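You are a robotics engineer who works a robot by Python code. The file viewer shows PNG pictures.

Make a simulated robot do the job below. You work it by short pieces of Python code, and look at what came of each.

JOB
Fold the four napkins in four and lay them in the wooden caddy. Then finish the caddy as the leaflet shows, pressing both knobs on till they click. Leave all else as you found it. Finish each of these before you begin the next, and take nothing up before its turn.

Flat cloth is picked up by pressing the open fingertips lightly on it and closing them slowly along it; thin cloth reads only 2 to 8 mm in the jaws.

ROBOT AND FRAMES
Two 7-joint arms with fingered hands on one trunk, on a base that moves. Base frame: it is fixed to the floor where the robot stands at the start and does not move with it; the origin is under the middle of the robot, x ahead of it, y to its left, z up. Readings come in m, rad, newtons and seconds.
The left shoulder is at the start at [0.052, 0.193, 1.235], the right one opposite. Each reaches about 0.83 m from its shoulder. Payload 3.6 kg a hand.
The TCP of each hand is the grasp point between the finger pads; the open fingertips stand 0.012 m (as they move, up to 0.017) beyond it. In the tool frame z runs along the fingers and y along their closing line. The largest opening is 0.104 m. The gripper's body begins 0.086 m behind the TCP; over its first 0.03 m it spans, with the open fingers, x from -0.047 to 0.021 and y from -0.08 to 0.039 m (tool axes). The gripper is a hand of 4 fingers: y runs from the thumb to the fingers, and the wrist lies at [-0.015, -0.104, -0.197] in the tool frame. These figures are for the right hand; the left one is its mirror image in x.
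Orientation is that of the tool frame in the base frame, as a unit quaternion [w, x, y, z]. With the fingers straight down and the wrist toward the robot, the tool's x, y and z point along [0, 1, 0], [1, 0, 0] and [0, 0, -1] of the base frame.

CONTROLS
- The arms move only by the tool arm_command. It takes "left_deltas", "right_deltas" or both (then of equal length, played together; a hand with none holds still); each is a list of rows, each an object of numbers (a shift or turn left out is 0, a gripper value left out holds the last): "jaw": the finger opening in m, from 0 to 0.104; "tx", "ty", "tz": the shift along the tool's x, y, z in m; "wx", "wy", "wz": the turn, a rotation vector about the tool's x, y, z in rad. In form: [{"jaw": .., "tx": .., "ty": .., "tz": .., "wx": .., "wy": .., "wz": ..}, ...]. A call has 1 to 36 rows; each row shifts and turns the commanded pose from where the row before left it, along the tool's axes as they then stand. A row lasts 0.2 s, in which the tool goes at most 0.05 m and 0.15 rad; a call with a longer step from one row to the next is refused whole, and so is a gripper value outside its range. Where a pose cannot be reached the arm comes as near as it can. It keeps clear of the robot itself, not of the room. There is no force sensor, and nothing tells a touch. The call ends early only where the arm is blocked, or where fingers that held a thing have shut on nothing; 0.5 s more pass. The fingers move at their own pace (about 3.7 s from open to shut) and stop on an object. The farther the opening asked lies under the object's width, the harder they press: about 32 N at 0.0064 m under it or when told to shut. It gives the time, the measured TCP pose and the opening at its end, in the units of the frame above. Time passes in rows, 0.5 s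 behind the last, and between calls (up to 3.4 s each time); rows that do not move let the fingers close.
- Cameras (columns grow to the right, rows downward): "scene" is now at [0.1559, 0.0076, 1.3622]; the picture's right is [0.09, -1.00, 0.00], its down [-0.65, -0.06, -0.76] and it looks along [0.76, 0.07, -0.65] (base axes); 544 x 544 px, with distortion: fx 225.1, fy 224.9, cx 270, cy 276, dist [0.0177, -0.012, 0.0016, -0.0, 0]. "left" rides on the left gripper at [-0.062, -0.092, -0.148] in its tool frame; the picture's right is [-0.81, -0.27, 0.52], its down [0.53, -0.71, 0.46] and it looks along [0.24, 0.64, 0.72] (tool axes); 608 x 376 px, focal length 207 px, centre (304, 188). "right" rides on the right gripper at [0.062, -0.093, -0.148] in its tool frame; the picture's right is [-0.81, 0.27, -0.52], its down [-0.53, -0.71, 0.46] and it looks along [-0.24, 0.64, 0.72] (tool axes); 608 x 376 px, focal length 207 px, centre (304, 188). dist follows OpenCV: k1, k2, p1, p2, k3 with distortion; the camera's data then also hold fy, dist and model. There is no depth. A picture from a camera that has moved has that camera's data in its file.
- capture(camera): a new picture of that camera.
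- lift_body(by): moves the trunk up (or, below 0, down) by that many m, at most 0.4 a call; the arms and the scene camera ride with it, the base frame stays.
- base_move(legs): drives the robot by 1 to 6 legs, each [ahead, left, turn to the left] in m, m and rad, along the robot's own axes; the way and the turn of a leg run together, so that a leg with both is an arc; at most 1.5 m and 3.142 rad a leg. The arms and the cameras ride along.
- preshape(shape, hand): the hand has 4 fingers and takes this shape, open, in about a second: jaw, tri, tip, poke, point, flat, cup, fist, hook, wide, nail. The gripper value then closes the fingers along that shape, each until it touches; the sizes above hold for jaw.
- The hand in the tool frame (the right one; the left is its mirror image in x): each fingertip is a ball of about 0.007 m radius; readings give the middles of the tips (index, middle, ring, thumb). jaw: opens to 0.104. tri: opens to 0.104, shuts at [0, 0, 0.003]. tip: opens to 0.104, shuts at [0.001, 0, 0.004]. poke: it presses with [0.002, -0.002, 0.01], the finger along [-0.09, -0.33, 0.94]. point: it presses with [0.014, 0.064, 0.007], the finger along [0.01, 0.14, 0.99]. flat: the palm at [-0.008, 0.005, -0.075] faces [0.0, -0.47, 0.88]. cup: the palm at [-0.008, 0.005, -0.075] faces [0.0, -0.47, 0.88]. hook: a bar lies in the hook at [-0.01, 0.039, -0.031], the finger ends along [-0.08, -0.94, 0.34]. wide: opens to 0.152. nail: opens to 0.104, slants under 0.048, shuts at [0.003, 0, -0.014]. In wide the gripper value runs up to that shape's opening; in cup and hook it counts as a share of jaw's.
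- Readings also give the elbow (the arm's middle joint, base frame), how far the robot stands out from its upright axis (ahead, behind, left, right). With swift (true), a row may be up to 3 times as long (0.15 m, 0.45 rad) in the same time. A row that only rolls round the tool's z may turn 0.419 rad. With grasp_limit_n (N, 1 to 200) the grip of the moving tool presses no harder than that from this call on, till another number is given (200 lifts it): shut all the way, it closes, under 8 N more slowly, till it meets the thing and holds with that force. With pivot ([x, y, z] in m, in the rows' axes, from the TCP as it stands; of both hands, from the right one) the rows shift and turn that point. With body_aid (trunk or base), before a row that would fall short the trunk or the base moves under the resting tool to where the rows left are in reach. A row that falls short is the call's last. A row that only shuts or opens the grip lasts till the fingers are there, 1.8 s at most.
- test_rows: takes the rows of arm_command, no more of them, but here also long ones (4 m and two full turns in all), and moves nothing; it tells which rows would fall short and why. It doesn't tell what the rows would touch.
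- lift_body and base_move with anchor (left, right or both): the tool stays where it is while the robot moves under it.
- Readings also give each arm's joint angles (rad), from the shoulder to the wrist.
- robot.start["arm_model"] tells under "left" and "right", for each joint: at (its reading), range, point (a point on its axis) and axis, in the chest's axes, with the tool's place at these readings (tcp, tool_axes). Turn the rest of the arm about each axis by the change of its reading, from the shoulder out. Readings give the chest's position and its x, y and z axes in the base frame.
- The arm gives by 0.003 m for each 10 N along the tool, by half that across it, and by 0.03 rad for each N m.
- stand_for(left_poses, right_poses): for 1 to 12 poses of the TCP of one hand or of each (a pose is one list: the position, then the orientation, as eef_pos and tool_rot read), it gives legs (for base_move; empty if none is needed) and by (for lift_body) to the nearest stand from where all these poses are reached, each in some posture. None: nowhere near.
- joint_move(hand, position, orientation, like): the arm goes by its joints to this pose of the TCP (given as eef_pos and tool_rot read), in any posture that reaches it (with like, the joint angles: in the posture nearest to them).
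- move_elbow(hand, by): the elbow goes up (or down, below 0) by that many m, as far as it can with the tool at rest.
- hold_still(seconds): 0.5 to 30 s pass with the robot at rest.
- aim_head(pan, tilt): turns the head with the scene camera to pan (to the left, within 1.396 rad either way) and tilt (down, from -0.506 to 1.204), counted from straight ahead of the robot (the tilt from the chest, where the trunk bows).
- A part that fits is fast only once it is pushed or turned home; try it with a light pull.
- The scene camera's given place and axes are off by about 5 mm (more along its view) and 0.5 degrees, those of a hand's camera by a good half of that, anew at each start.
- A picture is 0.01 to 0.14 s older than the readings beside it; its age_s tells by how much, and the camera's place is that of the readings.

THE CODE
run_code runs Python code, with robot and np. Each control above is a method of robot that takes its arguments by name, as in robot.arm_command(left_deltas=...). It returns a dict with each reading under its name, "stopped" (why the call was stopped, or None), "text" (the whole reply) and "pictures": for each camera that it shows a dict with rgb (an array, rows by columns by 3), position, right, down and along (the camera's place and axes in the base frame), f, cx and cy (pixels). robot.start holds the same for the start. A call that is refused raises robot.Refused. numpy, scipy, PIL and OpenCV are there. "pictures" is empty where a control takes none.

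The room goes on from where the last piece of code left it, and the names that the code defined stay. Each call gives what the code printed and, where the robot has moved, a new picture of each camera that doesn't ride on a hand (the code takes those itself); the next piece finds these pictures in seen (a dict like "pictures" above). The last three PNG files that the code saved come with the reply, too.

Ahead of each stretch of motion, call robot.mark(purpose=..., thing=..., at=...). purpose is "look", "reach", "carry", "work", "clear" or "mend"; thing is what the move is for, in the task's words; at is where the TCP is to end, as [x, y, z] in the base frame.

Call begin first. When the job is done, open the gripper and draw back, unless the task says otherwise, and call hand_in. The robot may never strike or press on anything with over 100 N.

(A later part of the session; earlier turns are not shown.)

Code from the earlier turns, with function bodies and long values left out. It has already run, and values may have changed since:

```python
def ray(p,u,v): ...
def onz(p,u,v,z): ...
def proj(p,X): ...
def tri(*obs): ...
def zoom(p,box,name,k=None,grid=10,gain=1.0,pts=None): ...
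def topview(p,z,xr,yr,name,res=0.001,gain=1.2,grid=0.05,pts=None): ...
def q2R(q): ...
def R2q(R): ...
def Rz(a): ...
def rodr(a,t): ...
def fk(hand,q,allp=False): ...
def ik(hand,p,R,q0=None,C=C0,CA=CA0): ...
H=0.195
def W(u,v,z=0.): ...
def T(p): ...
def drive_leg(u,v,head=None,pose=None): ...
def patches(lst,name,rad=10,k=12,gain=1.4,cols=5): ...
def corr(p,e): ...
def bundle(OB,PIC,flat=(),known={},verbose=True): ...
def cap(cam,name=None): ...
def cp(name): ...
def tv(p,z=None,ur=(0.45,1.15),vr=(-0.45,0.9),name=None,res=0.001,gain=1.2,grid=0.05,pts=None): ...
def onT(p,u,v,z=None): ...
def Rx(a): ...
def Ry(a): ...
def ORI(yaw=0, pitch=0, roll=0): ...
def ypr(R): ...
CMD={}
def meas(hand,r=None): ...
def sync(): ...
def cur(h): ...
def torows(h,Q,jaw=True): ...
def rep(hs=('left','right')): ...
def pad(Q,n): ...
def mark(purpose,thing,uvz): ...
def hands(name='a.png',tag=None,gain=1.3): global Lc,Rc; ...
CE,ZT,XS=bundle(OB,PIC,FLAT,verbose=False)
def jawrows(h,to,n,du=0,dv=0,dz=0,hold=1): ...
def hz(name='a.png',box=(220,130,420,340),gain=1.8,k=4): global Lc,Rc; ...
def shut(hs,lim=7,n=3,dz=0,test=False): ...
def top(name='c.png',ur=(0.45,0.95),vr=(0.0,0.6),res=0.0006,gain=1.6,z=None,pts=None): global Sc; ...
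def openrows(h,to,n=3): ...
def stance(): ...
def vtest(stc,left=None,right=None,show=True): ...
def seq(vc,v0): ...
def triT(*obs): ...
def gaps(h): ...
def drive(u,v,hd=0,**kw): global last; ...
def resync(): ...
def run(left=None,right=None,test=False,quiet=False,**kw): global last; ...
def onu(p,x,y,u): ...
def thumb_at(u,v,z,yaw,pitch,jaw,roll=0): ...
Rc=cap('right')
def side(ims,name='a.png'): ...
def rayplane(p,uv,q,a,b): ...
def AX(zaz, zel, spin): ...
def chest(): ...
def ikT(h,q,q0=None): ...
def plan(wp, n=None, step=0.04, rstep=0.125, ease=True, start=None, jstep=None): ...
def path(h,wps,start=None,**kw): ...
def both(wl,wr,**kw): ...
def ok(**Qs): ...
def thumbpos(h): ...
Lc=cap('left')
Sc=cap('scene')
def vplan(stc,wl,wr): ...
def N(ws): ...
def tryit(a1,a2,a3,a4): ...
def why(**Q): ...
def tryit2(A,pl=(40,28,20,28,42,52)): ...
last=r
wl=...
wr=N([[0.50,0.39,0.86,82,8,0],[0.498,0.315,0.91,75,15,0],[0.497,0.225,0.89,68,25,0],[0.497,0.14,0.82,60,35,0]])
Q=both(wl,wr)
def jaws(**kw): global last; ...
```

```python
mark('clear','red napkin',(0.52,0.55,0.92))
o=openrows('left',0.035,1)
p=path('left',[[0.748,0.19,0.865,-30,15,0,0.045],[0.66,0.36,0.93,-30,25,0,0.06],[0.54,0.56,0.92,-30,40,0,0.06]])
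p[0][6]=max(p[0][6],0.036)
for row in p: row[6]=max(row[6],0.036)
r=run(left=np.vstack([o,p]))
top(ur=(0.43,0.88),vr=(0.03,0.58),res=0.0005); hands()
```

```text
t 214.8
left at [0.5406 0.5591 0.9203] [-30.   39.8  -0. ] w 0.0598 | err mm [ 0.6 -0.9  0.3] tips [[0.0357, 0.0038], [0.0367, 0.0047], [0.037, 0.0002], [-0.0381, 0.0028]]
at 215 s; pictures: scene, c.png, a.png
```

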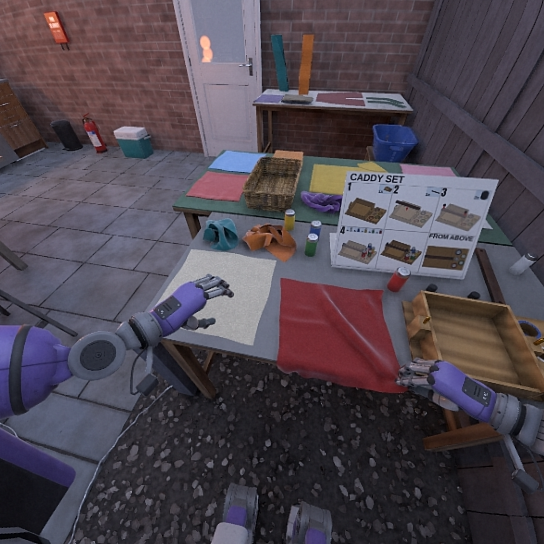

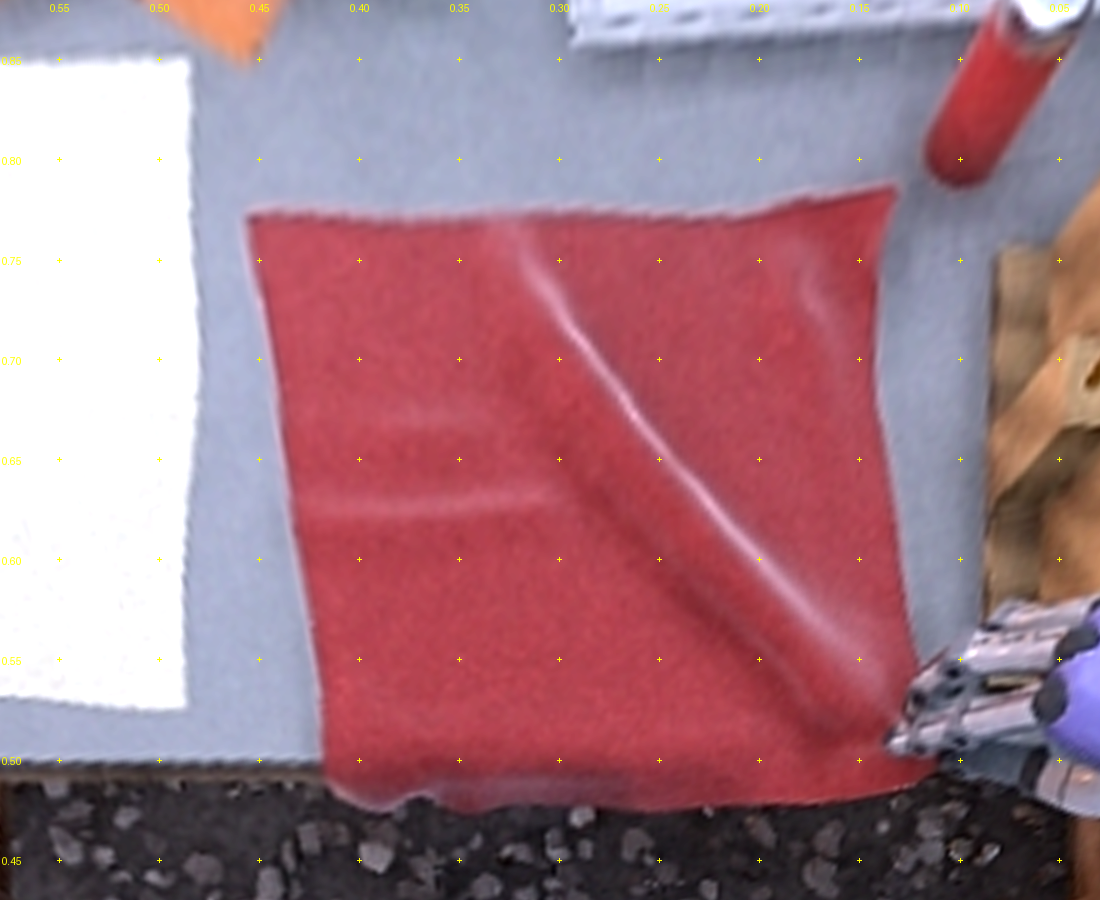

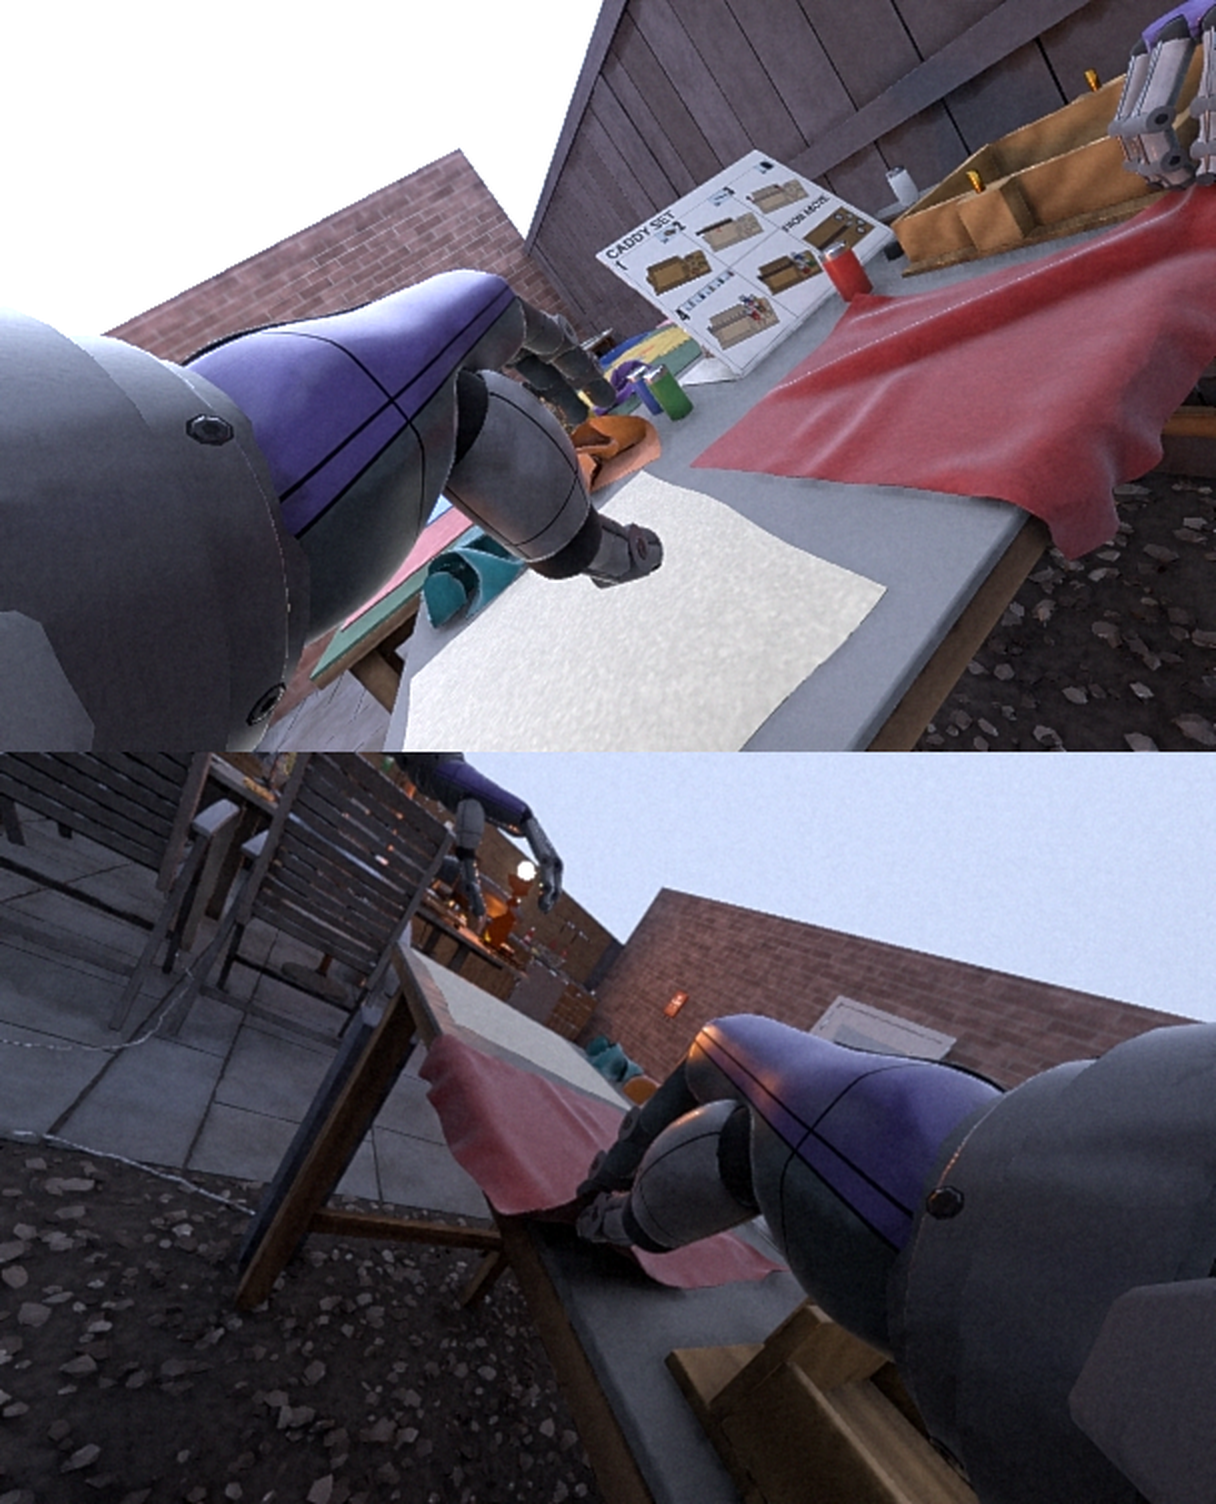

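```python
zoom(Lc,(490,200,608,300),'a.png',k=9,gain=1.5)
zoom(Sc,(265,345,420,400),'c.png',k=8,gain=1.5)
Rtb=np.array([[np.cos(H),-np.sin(H),0],[np.sin(H),np.cos(H),0],[0,0,1]])
def CF(h,phi,beta):
    ph,b=np.radians(phi),np.radians(beta)
    e=np.array([np.cos(ph),0,-np.sin(ph)]); n=np.array([np.sin(ph),0,np.cos(ph)])
    w=np.array([0,-1.,0]) if h=='left' else np.array([0,1.,0])
    z=np.cos(b)*e+np.sin(b)*w; x=np.cross(n,z)
    return [float(a) for a in ypr(Rtb@np.column_stack([x,n,z]))]
print(np.round(CF('left',30,0)),np.round(CF('left',90,35)),np.round(CF('left',125,35)),np.round(CF('right',125,35)))
print(thumb_at(0.489,0.39,0.738,-35,60,0.06))
print('C3',triT((Lc,535,279),(Rc,211,160)))
```

```text
[ 0. 60.  0.] [  0.  -0. -35.] [ -0. -35. -35.] [  0. -35.  35.]
[np.float64(0.502148966186241), np.float64(0.38079299475672945), np.float64(0.7718027475611595), -35, 60, 0, 0.06]
C3 (array([0.4971, 0.4109, 0.741 ]), [0.0006, 0.0006])
at 215 s; pictures: a.png, c.png
```

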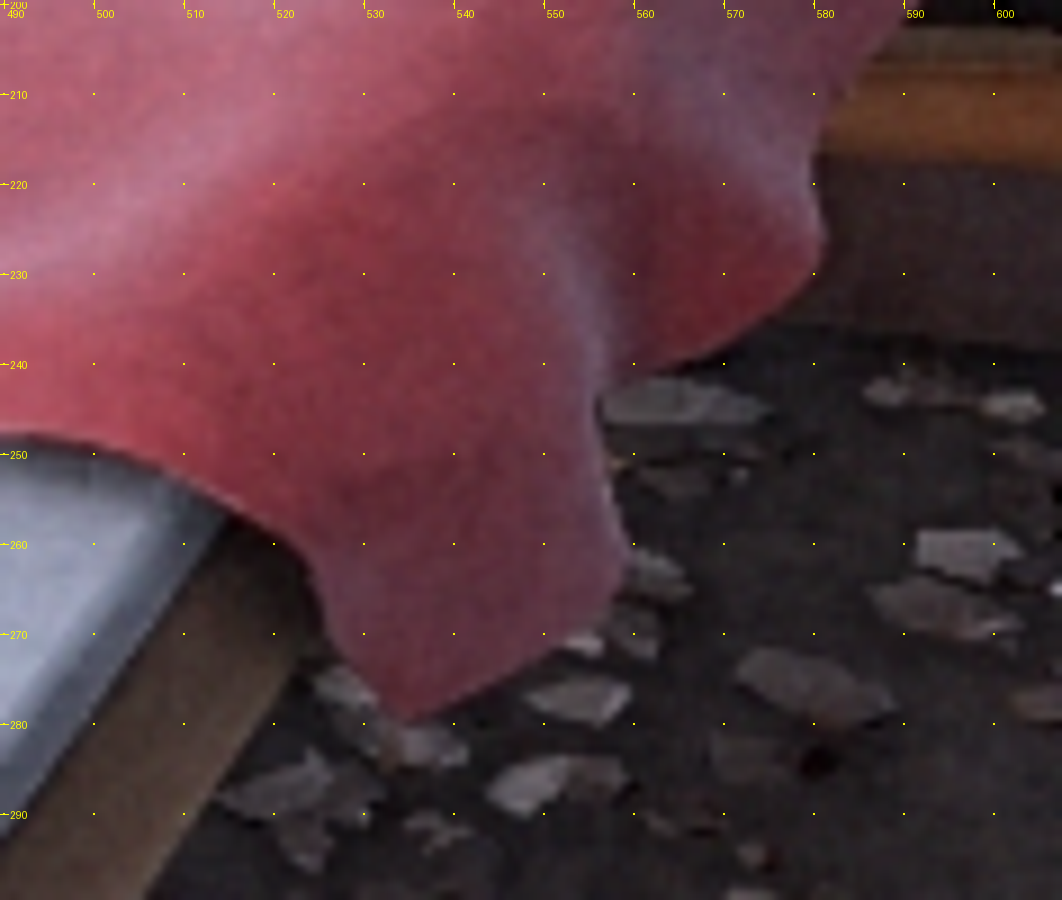

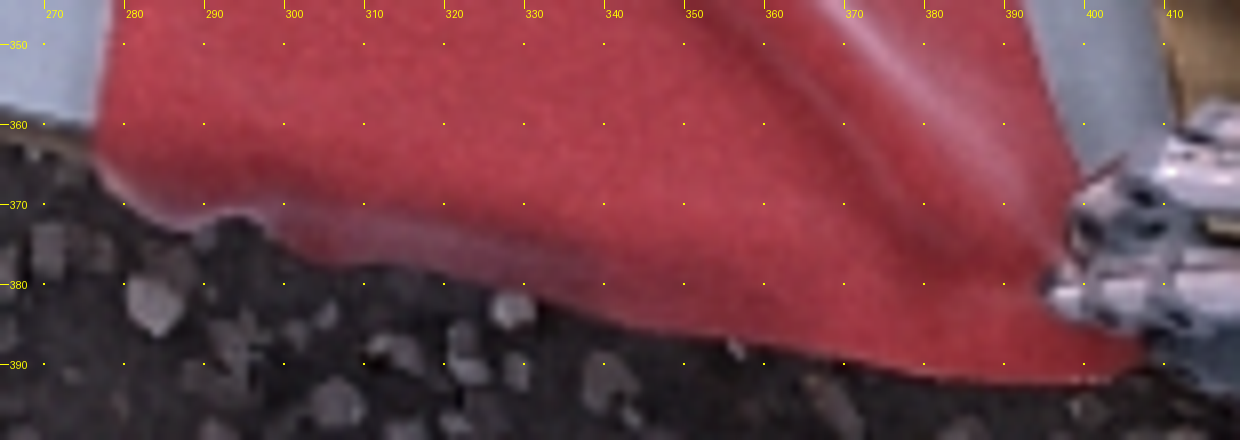

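```python
print(triT((Lc,558.5,264),(Sc,288,373)),triT((Lc,557,243),(Sc,294,370.5)),triT((Lc,581,227),(Sc,305,377.5)))
def foldA(h,p0,uF,vF,d=0.02,beta=35,phiE=125,L=0.325,zE=0.812):
    # p0: pinch (u,v,z) now; uF,vF: far corner target of the pinch line
    R=L/2-d; uM=uF-L/2; w=[]
    for a,ph in [(35,60),(65,80),(90,88),(120,95),(150,110),(168,phiE)]:
        c,s=np.cos(np.radians(a)),np.sin(np.radians(a))
        u=uM-R*c; z=ZT+0.004+R*s*0.93
        f=(1-c)/2
        w.append([u,p0[1]+(vF-p0[1])*f,max(z,zE),*CF(h,ph,beta),None])
    return w
for stc in [(0.10,0.27,0),(0.14,0.27,0),(0.06,0.27,0)]:
  for beta in (30,45):
    wl=[[0.47,0.39,0.79,-beta,60,0,0]]+foldA('left',(0.47,0.39),0.773,0.438,beta=beta)
    wr=[[0.48,0.12,0.79,beta,60,0,0]]+foldA('right',(0.48,0.12),0.787,0.15,beta=beta)
    print(stc,beta); 
    try: print(vplan(stc,wl,wr))
    except Exception as e: print('err',e)
```

```text
(array([0.4893, 0.3854, 0.7412]), [0.0, 0.0]) (array([0.4922, 0.3713, 0.7557]), [0.0014, 0.0014]) (array([0.4833, 0.3422, 0.7535]), [0.0001, 0.0001])
(0.1, 0.27, 0) 30
err setting an array element with a sequence. The requested array has an inhomogeneous shape after 1 dimensions. The detected shape was (8,) + inhomogeneous part.
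(0.1, 0.27, 0) 45
err setting an array element with a sequence. The requested array has an inhomogeneous shape after 1 dimensions. The detected shape was (8,) + inhomogeneous part.
(0.14, 0.27, 0) 30
err setting an array element with a sequence. The requested array has an inhomogeneous shape after 1 dimensions. The detected shape was (8,) + inhomogeneous part.
(0.14, 0.27, 0) 45
err setting an array element with a sequence. The requested array has an inhomogeneous shape after 1 dimensions. The detected shape was (8,) + inhomogeneous part.
(0.06, 0.27, 0) 30
err setting an array element with a sequence. The requested array has an inhomogeneous shape after 1 dimensions. The detected shape was (8,) + inhomogeneous part.
(0.06, 0.27, 0) 45
err setting an array element with a sequence. The requested array has an inhomogeneous shape after 1 dimensions. The detected shape was (8,) + inhomogeneous part.
at 215 s; pictures: none, as the robot has not moved
```

```python
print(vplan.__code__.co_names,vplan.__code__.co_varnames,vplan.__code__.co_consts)
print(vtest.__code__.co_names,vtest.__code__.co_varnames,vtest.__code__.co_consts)
for stc in [(0.10,0.27,0),(0.14,0.27,0),(0.06,0.27,0)]:
  for beta in (30,45):
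    wl=[[0.47,0.39,0.79,-beta,60,0]]+[w[:6] for w in foldA('left',(0.47,0.39),0.773,0.438,beta=beta)]
    wr=[[0.48,0.12,0.79,beta,60,0]]+[w[:6] for w in foldA('right',(0.48,0.12),0.787,0.15,beta=beta)]
    print(stc,beta); 
    try: print(vplan(stc,wl,wr))
    except Exception as e: print('err',e)
```

```text
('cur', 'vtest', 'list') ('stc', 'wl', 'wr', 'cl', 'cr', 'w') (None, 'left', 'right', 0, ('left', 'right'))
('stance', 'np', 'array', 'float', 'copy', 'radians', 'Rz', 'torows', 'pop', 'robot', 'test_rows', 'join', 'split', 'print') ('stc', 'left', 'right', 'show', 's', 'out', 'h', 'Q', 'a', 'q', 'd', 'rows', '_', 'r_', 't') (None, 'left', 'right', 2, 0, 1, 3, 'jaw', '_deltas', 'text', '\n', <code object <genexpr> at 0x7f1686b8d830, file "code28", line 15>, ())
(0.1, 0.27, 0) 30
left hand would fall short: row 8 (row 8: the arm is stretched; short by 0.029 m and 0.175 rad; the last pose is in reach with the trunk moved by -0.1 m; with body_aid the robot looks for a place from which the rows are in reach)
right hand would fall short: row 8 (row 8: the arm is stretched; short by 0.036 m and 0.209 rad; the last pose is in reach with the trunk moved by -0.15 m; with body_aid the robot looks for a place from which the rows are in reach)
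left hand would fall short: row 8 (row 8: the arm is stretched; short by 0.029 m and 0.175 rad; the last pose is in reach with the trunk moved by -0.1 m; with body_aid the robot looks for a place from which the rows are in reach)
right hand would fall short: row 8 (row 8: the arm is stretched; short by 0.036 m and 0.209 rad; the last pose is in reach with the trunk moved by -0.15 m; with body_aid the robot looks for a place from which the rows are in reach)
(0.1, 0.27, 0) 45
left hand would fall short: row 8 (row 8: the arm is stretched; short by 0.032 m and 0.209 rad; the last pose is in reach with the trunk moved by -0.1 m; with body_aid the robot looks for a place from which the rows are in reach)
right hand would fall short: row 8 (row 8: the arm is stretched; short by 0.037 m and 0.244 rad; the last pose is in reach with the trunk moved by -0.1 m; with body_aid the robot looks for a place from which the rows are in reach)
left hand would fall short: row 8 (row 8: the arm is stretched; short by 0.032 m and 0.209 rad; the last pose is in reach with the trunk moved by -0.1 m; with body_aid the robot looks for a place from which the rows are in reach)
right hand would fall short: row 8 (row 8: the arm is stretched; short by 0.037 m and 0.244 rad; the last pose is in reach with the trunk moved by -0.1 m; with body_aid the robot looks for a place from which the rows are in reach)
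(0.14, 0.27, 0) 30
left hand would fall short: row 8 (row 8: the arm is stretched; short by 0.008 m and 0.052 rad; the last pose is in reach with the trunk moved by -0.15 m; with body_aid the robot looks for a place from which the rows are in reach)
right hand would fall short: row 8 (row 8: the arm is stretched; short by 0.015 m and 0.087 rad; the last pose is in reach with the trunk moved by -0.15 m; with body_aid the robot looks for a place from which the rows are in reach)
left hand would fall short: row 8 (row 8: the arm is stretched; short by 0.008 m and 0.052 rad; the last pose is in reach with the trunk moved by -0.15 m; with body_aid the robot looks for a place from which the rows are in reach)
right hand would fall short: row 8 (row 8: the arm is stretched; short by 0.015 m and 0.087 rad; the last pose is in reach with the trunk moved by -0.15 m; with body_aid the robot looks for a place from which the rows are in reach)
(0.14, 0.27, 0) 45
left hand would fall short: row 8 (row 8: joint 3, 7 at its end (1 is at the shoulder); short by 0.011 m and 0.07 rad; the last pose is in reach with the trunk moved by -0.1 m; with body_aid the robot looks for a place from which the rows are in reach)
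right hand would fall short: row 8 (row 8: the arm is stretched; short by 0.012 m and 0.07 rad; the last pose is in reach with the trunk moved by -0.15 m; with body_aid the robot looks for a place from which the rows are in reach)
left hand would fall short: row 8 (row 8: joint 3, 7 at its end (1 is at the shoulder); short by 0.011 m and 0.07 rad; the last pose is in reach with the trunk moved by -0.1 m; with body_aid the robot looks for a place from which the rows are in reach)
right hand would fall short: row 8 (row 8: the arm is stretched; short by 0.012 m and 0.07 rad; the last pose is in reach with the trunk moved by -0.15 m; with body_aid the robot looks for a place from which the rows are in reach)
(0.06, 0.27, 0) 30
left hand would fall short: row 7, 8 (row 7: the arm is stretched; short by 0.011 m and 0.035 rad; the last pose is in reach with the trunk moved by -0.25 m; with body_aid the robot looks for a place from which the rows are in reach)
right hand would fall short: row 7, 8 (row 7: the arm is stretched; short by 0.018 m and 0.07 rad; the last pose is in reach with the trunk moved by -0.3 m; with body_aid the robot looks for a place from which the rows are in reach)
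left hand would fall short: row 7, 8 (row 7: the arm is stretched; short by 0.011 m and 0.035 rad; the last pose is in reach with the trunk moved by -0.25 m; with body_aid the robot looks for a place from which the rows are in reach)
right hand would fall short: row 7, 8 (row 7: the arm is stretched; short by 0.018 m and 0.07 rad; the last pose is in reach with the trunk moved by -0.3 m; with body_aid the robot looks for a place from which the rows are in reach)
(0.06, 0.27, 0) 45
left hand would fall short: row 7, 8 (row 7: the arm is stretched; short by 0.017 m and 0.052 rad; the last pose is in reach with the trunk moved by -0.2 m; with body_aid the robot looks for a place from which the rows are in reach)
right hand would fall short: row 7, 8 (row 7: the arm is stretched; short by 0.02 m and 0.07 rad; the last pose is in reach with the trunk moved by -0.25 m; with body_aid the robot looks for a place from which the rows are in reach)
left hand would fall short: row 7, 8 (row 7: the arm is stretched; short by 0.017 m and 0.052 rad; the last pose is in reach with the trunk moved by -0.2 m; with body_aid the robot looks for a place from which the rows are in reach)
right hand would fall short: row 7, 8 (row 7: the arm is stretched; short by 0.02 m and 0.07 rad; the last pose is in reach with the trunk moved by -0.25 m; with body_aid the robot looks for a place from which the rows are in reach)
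at 215 s; pictures: scene
```

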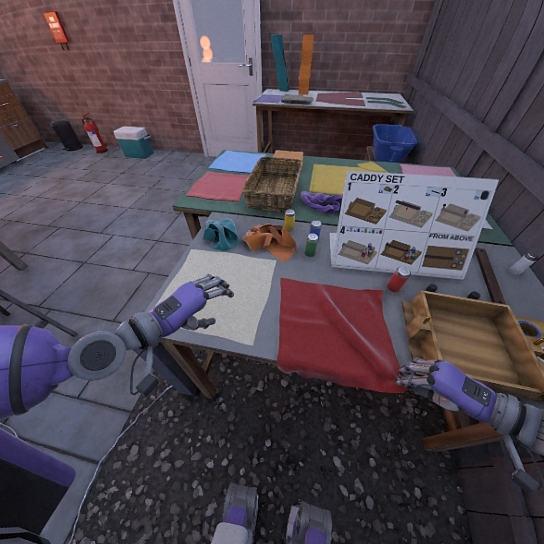

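```python
mark('clear','red napkin',(0.46,0.09,0.84))
p1=path('right',[[0.497,0.134,0.806,60,42,0,0]])
r=run(right=p1,quiet=True)
o=openrows('right',0.028,1)
p=path('right',[[0.478,0.103,0.825,58,45,0,0.04],[0.46,0.11,0.85,35,52,0,0.06]])
for row in p: row[6]=max(row[6],0.03)
r=run(right=np.vstack([o,p]))
mark('reach','red napkin',(0.45,0.39,0.76))
r=drive(0.07,0.28,0)
print(cur('left'),cur('right'))
top(ur=(0.43,0.88),vr=(0.03,0.58),res=0.0005); hands()
```

```text
t 218.4
right at [0.4607 0.1092 0.8509] [34.8 51.6  0.5] w 0.058 | err mm [ 0.7 -0.8  0.9] tips [[0.037, 0.0046], [0.0368, 0.0036], [0.0363, -0.0002], [-0.0378, 0.0029]]
stopped None stance [0.068 0.275 0.172] t 220.1
[  0.47078118   0.4735533    0.9204     -29.84232079  39.81470811
  -0.078178     0.06      ] [3.91509854e-01 2.36874240e-02 8.50800000e-01 3.46923246e+01
 5.15957176e+01 6.11867589e-01 6.00000000e-02]
at 220 s; pictures: scene, c.png, a.png
```

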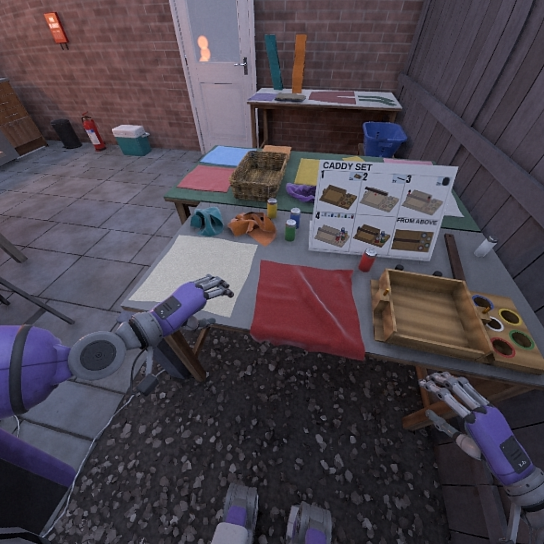

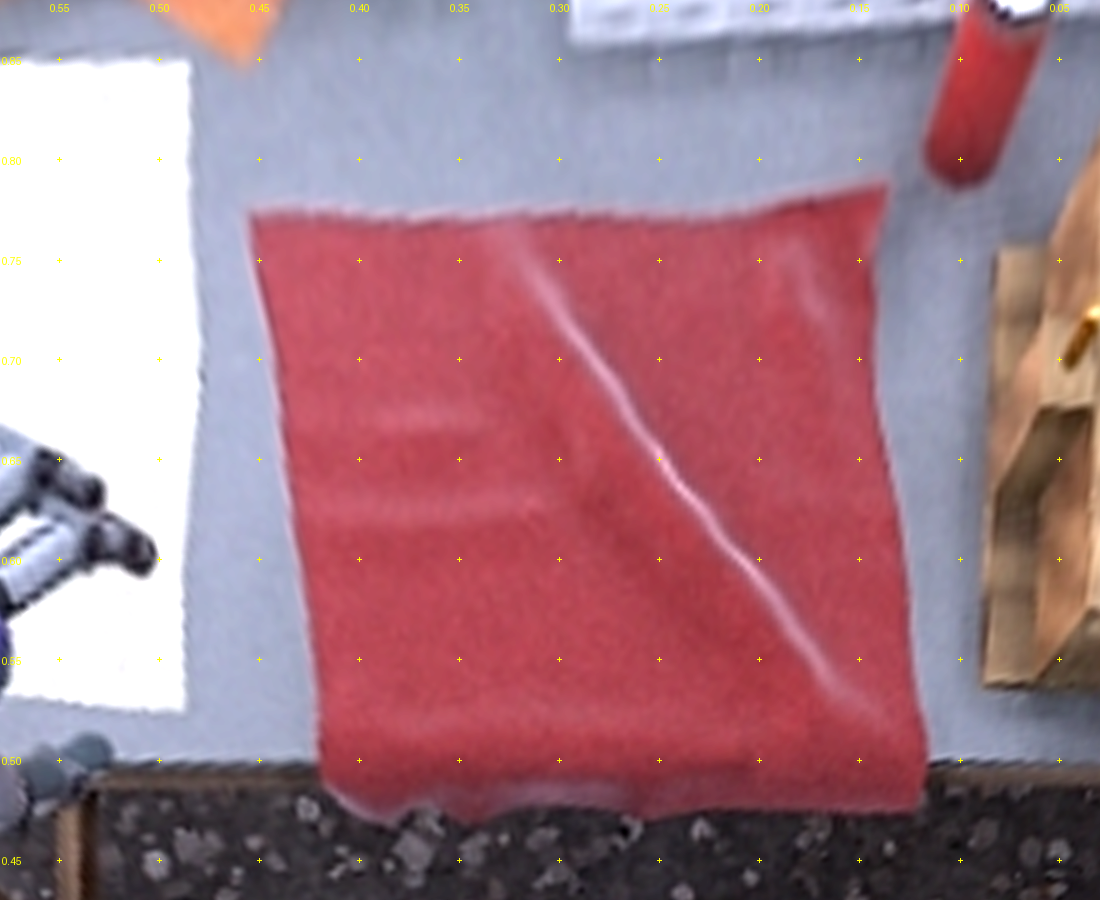

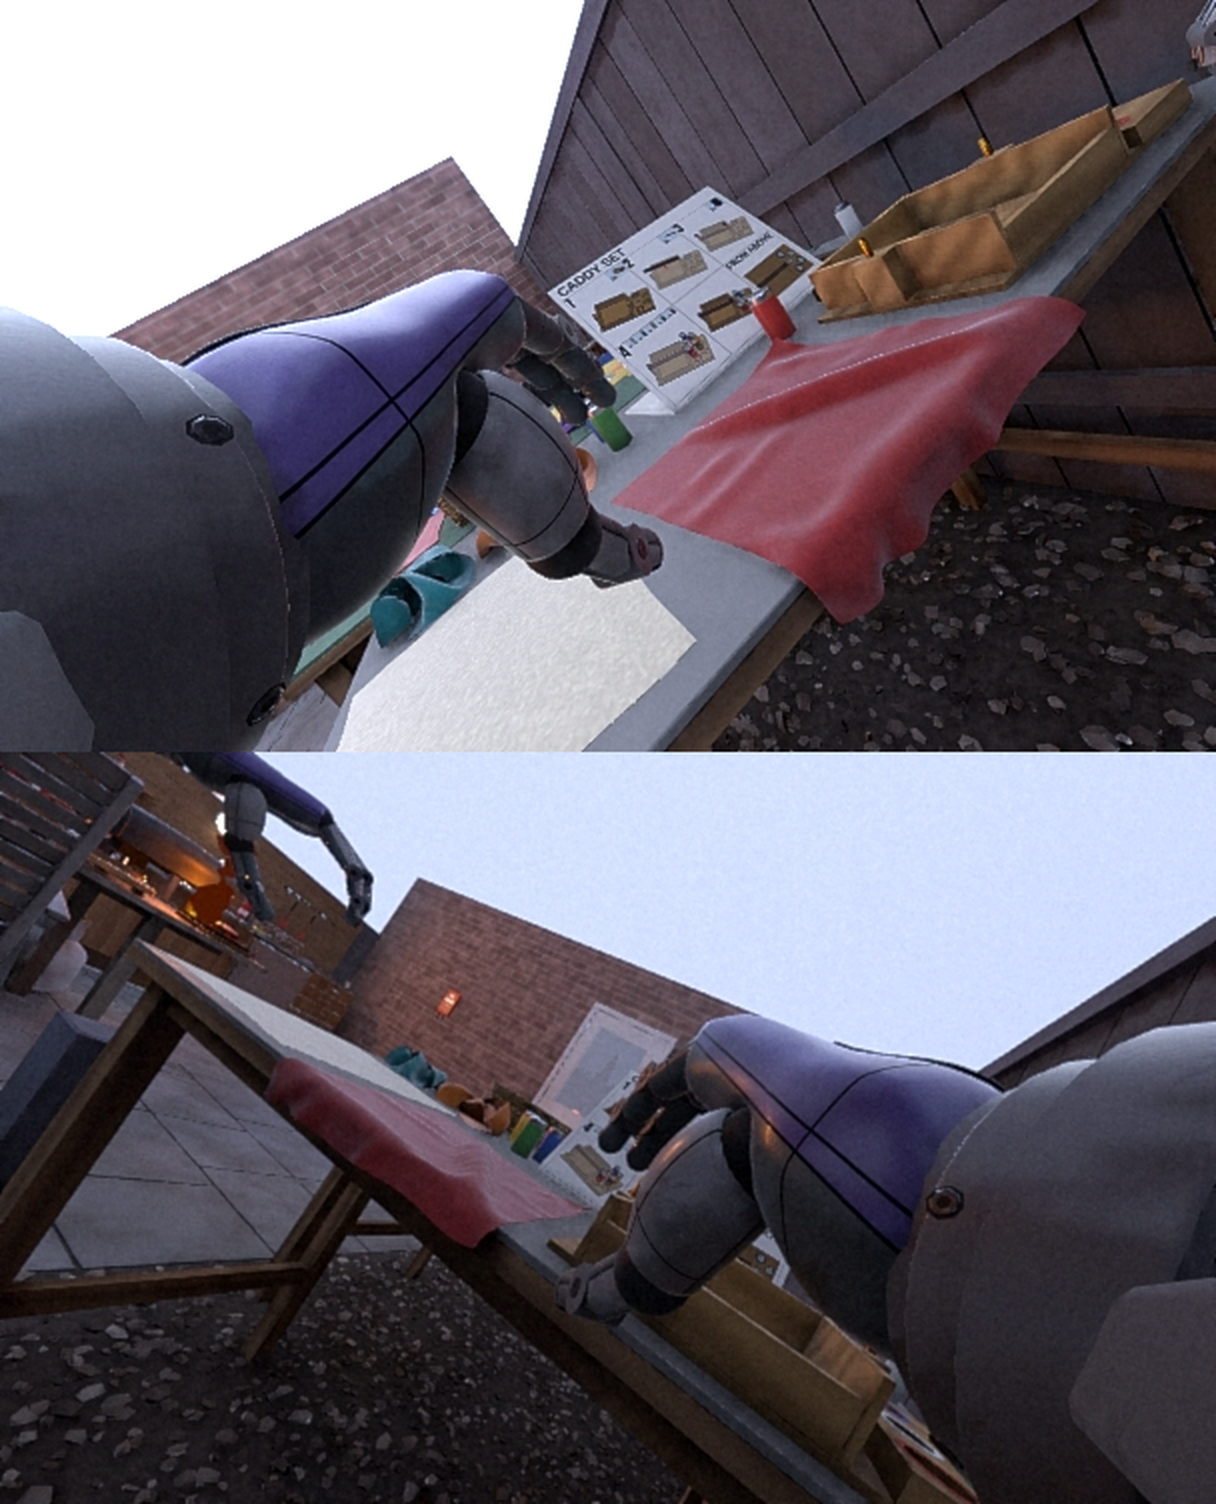

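```python
print('C2',triT((Rc,236,247.5),(Lc,542.5,158)))
print('C3',triT((Lc,420,311),(Rc,135,175)))
wl=[[0.44,0.42,0.83,-28,58,0,0.066],thumb_at(0.455,0.392,0.724,-25,68,0.068),thumb_at(0.498,0.390,0.722,-25,68,0.068)]
wr=[[0.43,0.09,0.81,28,58,0,0.06],thumb_at(0.455,0.135,0.738,25,62,0.06),thumb_at(0.489,0.137,0.738,25,62,0.06)]
Q=both(wl,wr); why(**Q); print(len(Q['left']),np.round(wl[-1],3))
```

```text
C2 (array([0.4851, 0.1182, 0.7602]), [0.0006, 0.0006])
C3 (array([0.5045, 0.4137, 0.7325]), [0.0006, 0.0006])
every row is in reach
7 [  0.51    0.385   0.761 -25.     68.      0.      0.068]
at 220 s; pictures: scene
```

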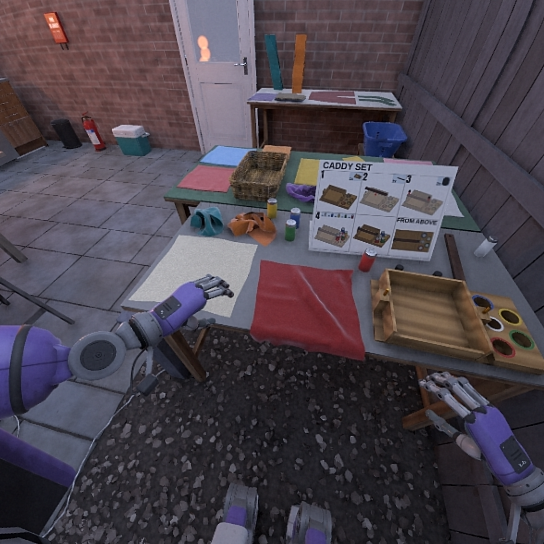

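```python
wl=[[0.44,0.42,0.83,-28,58,0,0.066],thumb_at(0.455,0.392,0.722,-25,68,0.068),thumb_at(0.498,0.391,0.720,-25,68,0.068)]
r=run(**both(wl,wr))
print(thumbpos('left'),thumbpos('right'))
hands(gain=1.7)
```

```text
t 222.3
left at [0.5099 0.3855 0.7589] [-25.   67.7  -0.1] w 0.0684 | err mm [ 0.4 -0.1 -0.5] tips [[0.0411, 0.0041], [0.0406, 0.0038], [0.0413, -0.0005], [-0.0408, 0.0032]]
right at [0.5024 0.1436 0.7725] [25.5 62.  -0.6] w 0.058 | err mm [-0.   0.3  0.2] tips [[0.037, 0.0046], [0.0368, 0.0036], [0.0363, -0.0002], [-0.0378, 0.0029]]
[0.49838317 0.39051824 0.71993675] [0.48919538 0.13598527 0.73777855]
at 222 s; pictures: scene, a.png
```

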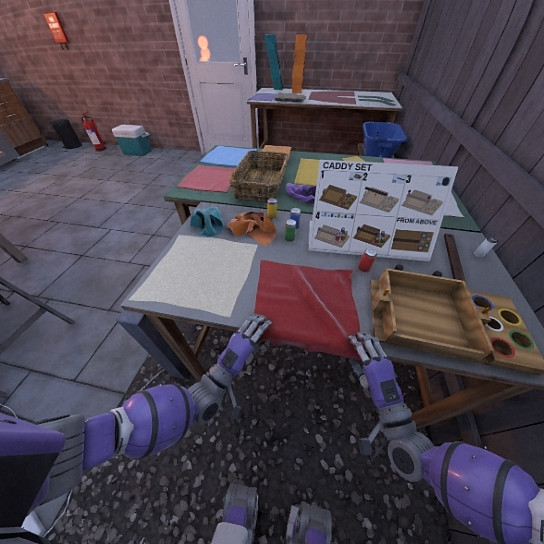

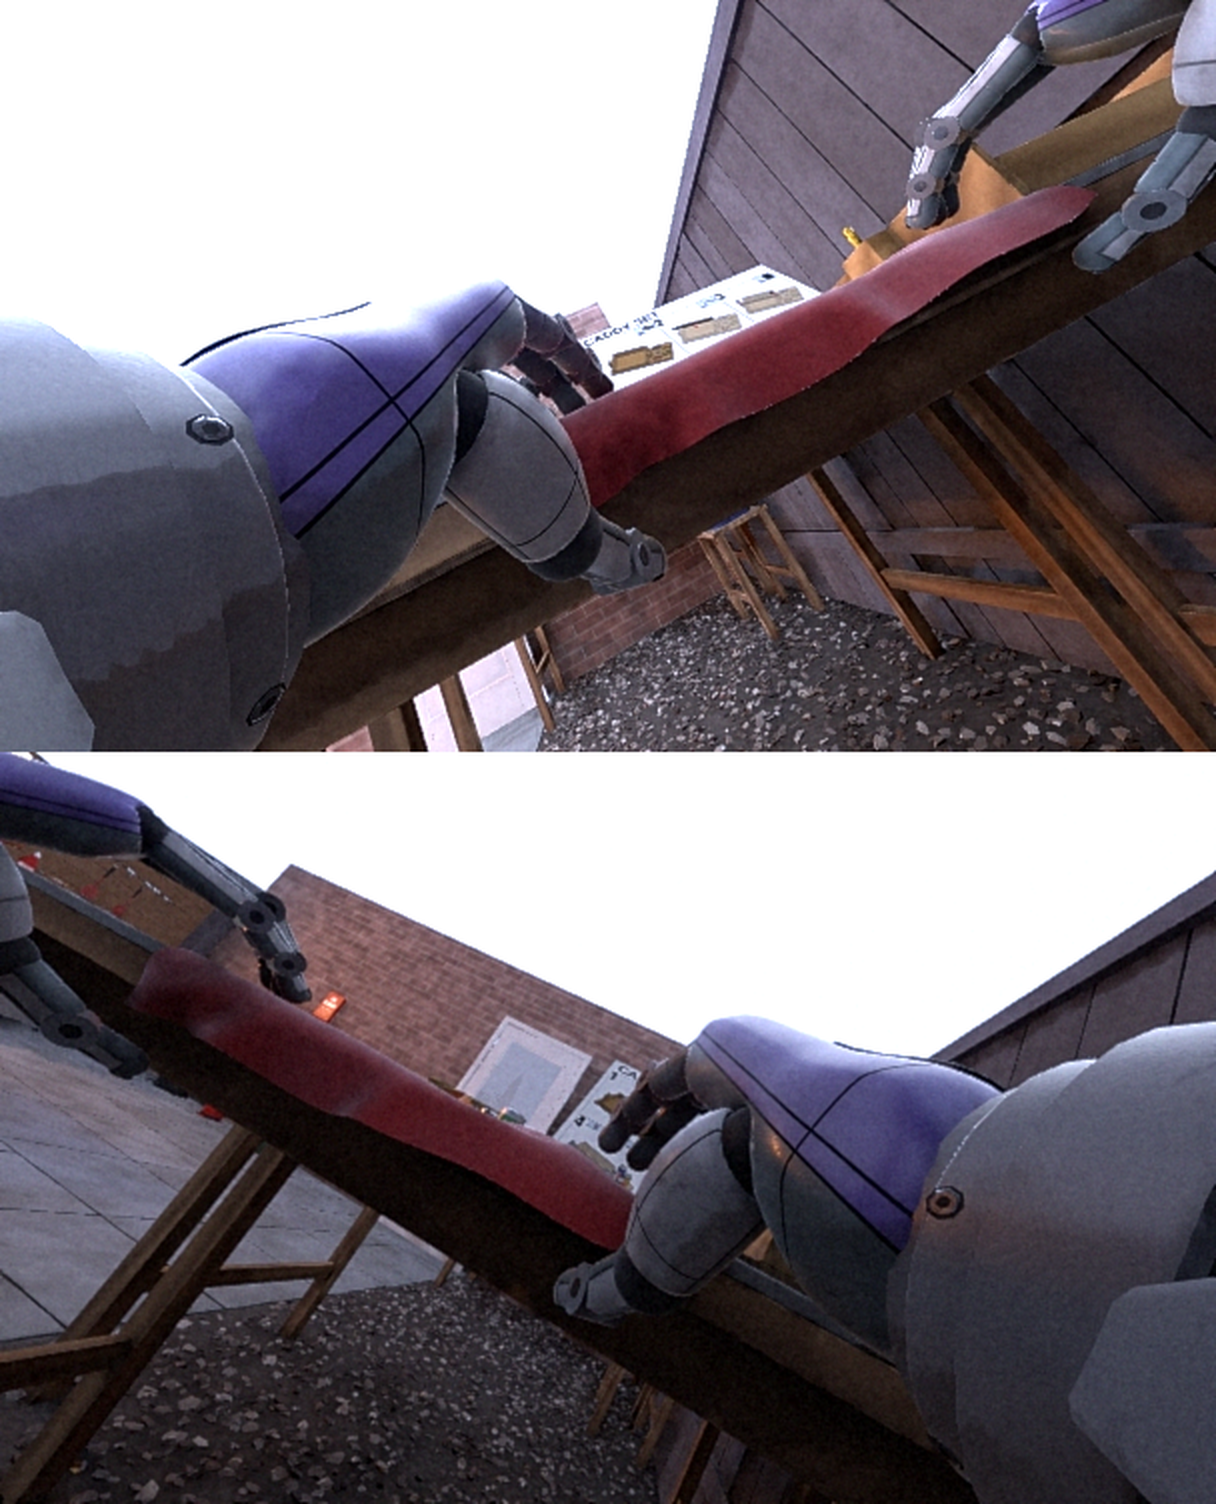

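```python
wl=[thumb_at(0.499,0.391,0.732,-25,68,0.062),thumb_at(0.497,0.391,0.742,-25,68,0.056),thumb_at(0.486,0.391,0.750,-25,66,0.05),thumb_at(0.477,0.391,0.759,-25,63,0.044),thumb_at(0.471,0.391,0.768,-25,60,0.038)]
wr=[thumb_at(0.489,0.137,0.744,25,62,0.057),thumb_at(0.4895,0.137,0.751,25,62,0.052),thumb_at(0.4895,0.137,0.759,25,62,0.047),thumb_at(0.485,0.137,0.767,25,61,0.041),thumb_at(0.483,0.137,0.774,25,60,0.035)]
r=run(**both(wl,wr))
print(thumbpos('left'),thumbpos('right'))
hands(gain=1.7)
```

```text
t 223.2
left at [0.4805 0.3867 0.792 ] [-24.5  59.7  -0.3] w 0.041 | err mm [-0.   0.2 -0.3] tips [[0.0279, 0.0036], [0.0271, 0.0038], [0.0275, -0.0003], [-0.0292, 0.0026]]
right at [0.492  0.1408 0.7973] [25.3 59.9 -0.5] w 0.0374 | err mm [ 0.1 -0.3  0.3] tips [[0.0252, 0.0042], [0.0256, 0.0038], [0.026, -0.0003], [-0.0267, 0.0031]]
[0.46947036 0.39250723 0.7654704 ] [0.48241997 0.13603993 0.77265197]
at 224 s; pictures: scene, a.png
```

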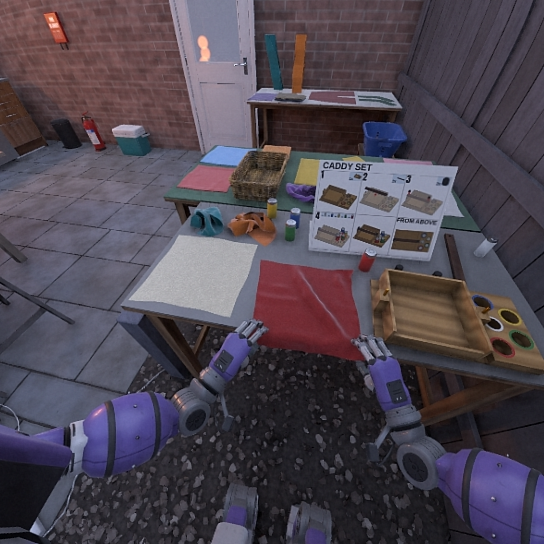

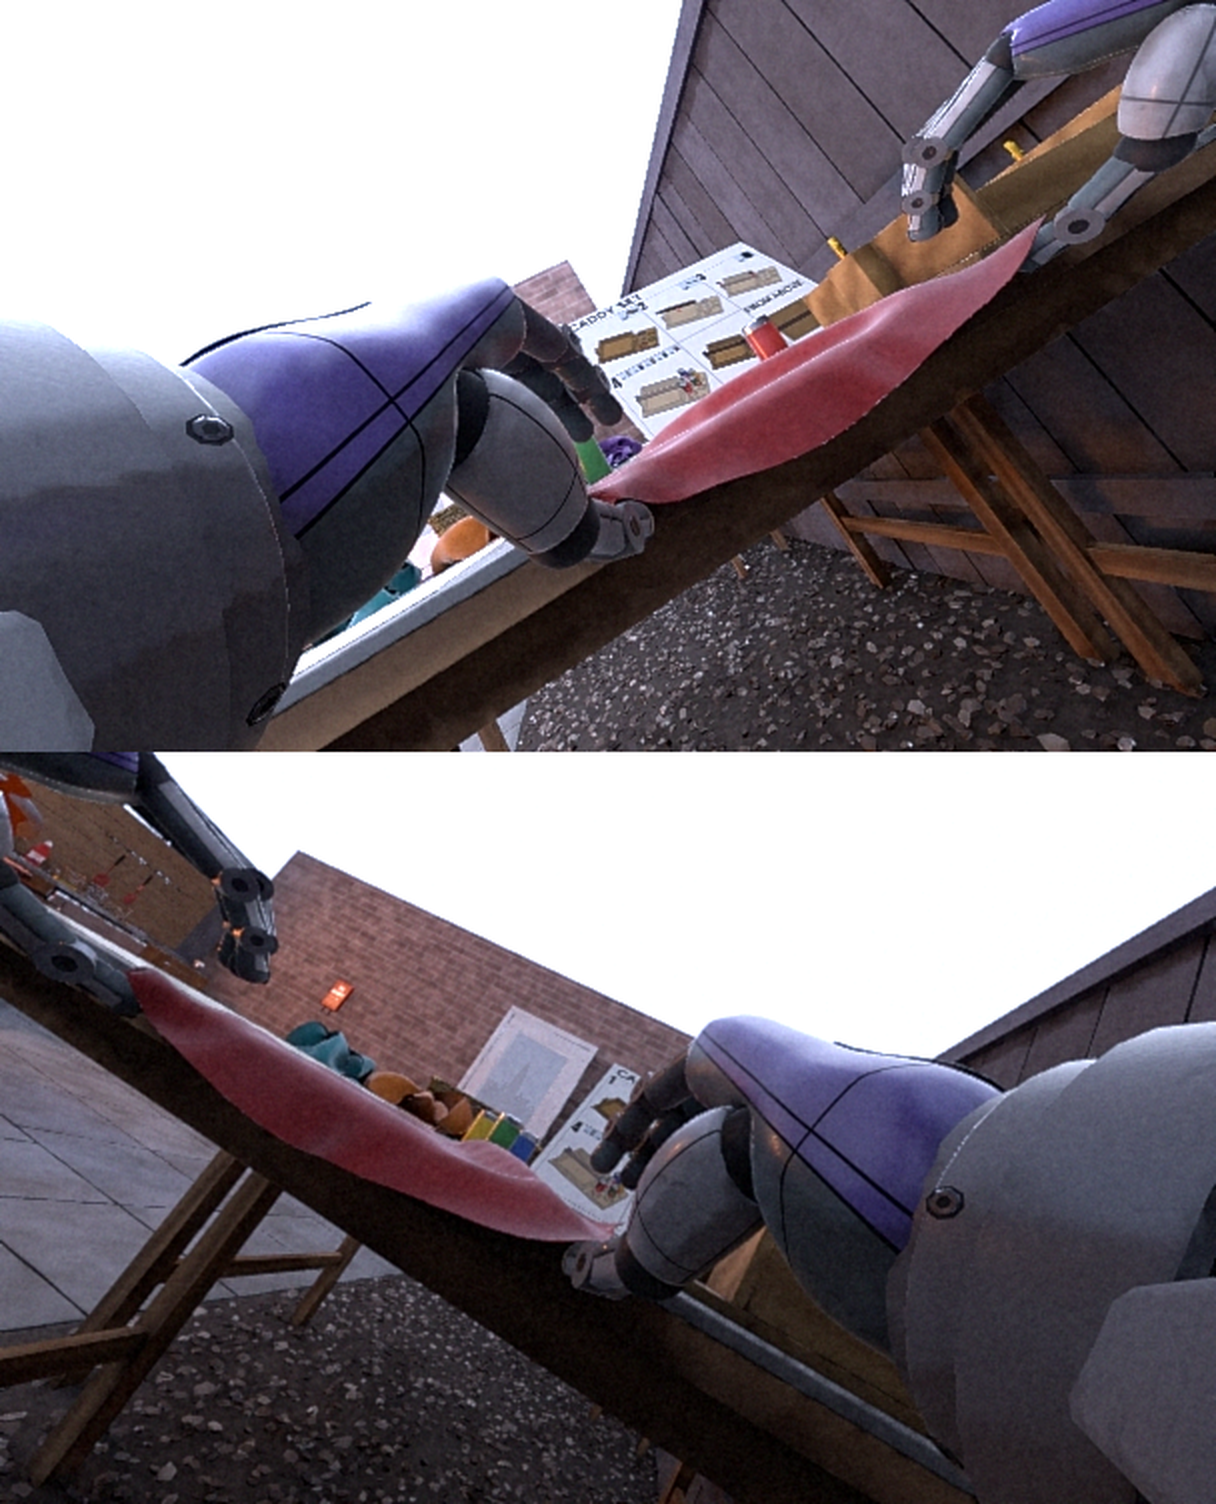

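```python
zoom(Rc,(0,70,160,170),'a.png',k=7,gain=2.6)
zoom(Lc,(440,60,600,160),'b.png',k=7,gain=2.2)
top(ur=(0.42,0.56),vr=(0.07,0.47),res=0.0003,z=0.785)
for h,p in (('left',Rc),('right',Lc)): print(h,proj(p,W(*thumbpos(h))))
```

```text
left [[ 61.46001508 123.0001422 ]]
right [[515.1813088  126.90991041]]
at 224 s; pictures: a.png, b.png, c.png
```

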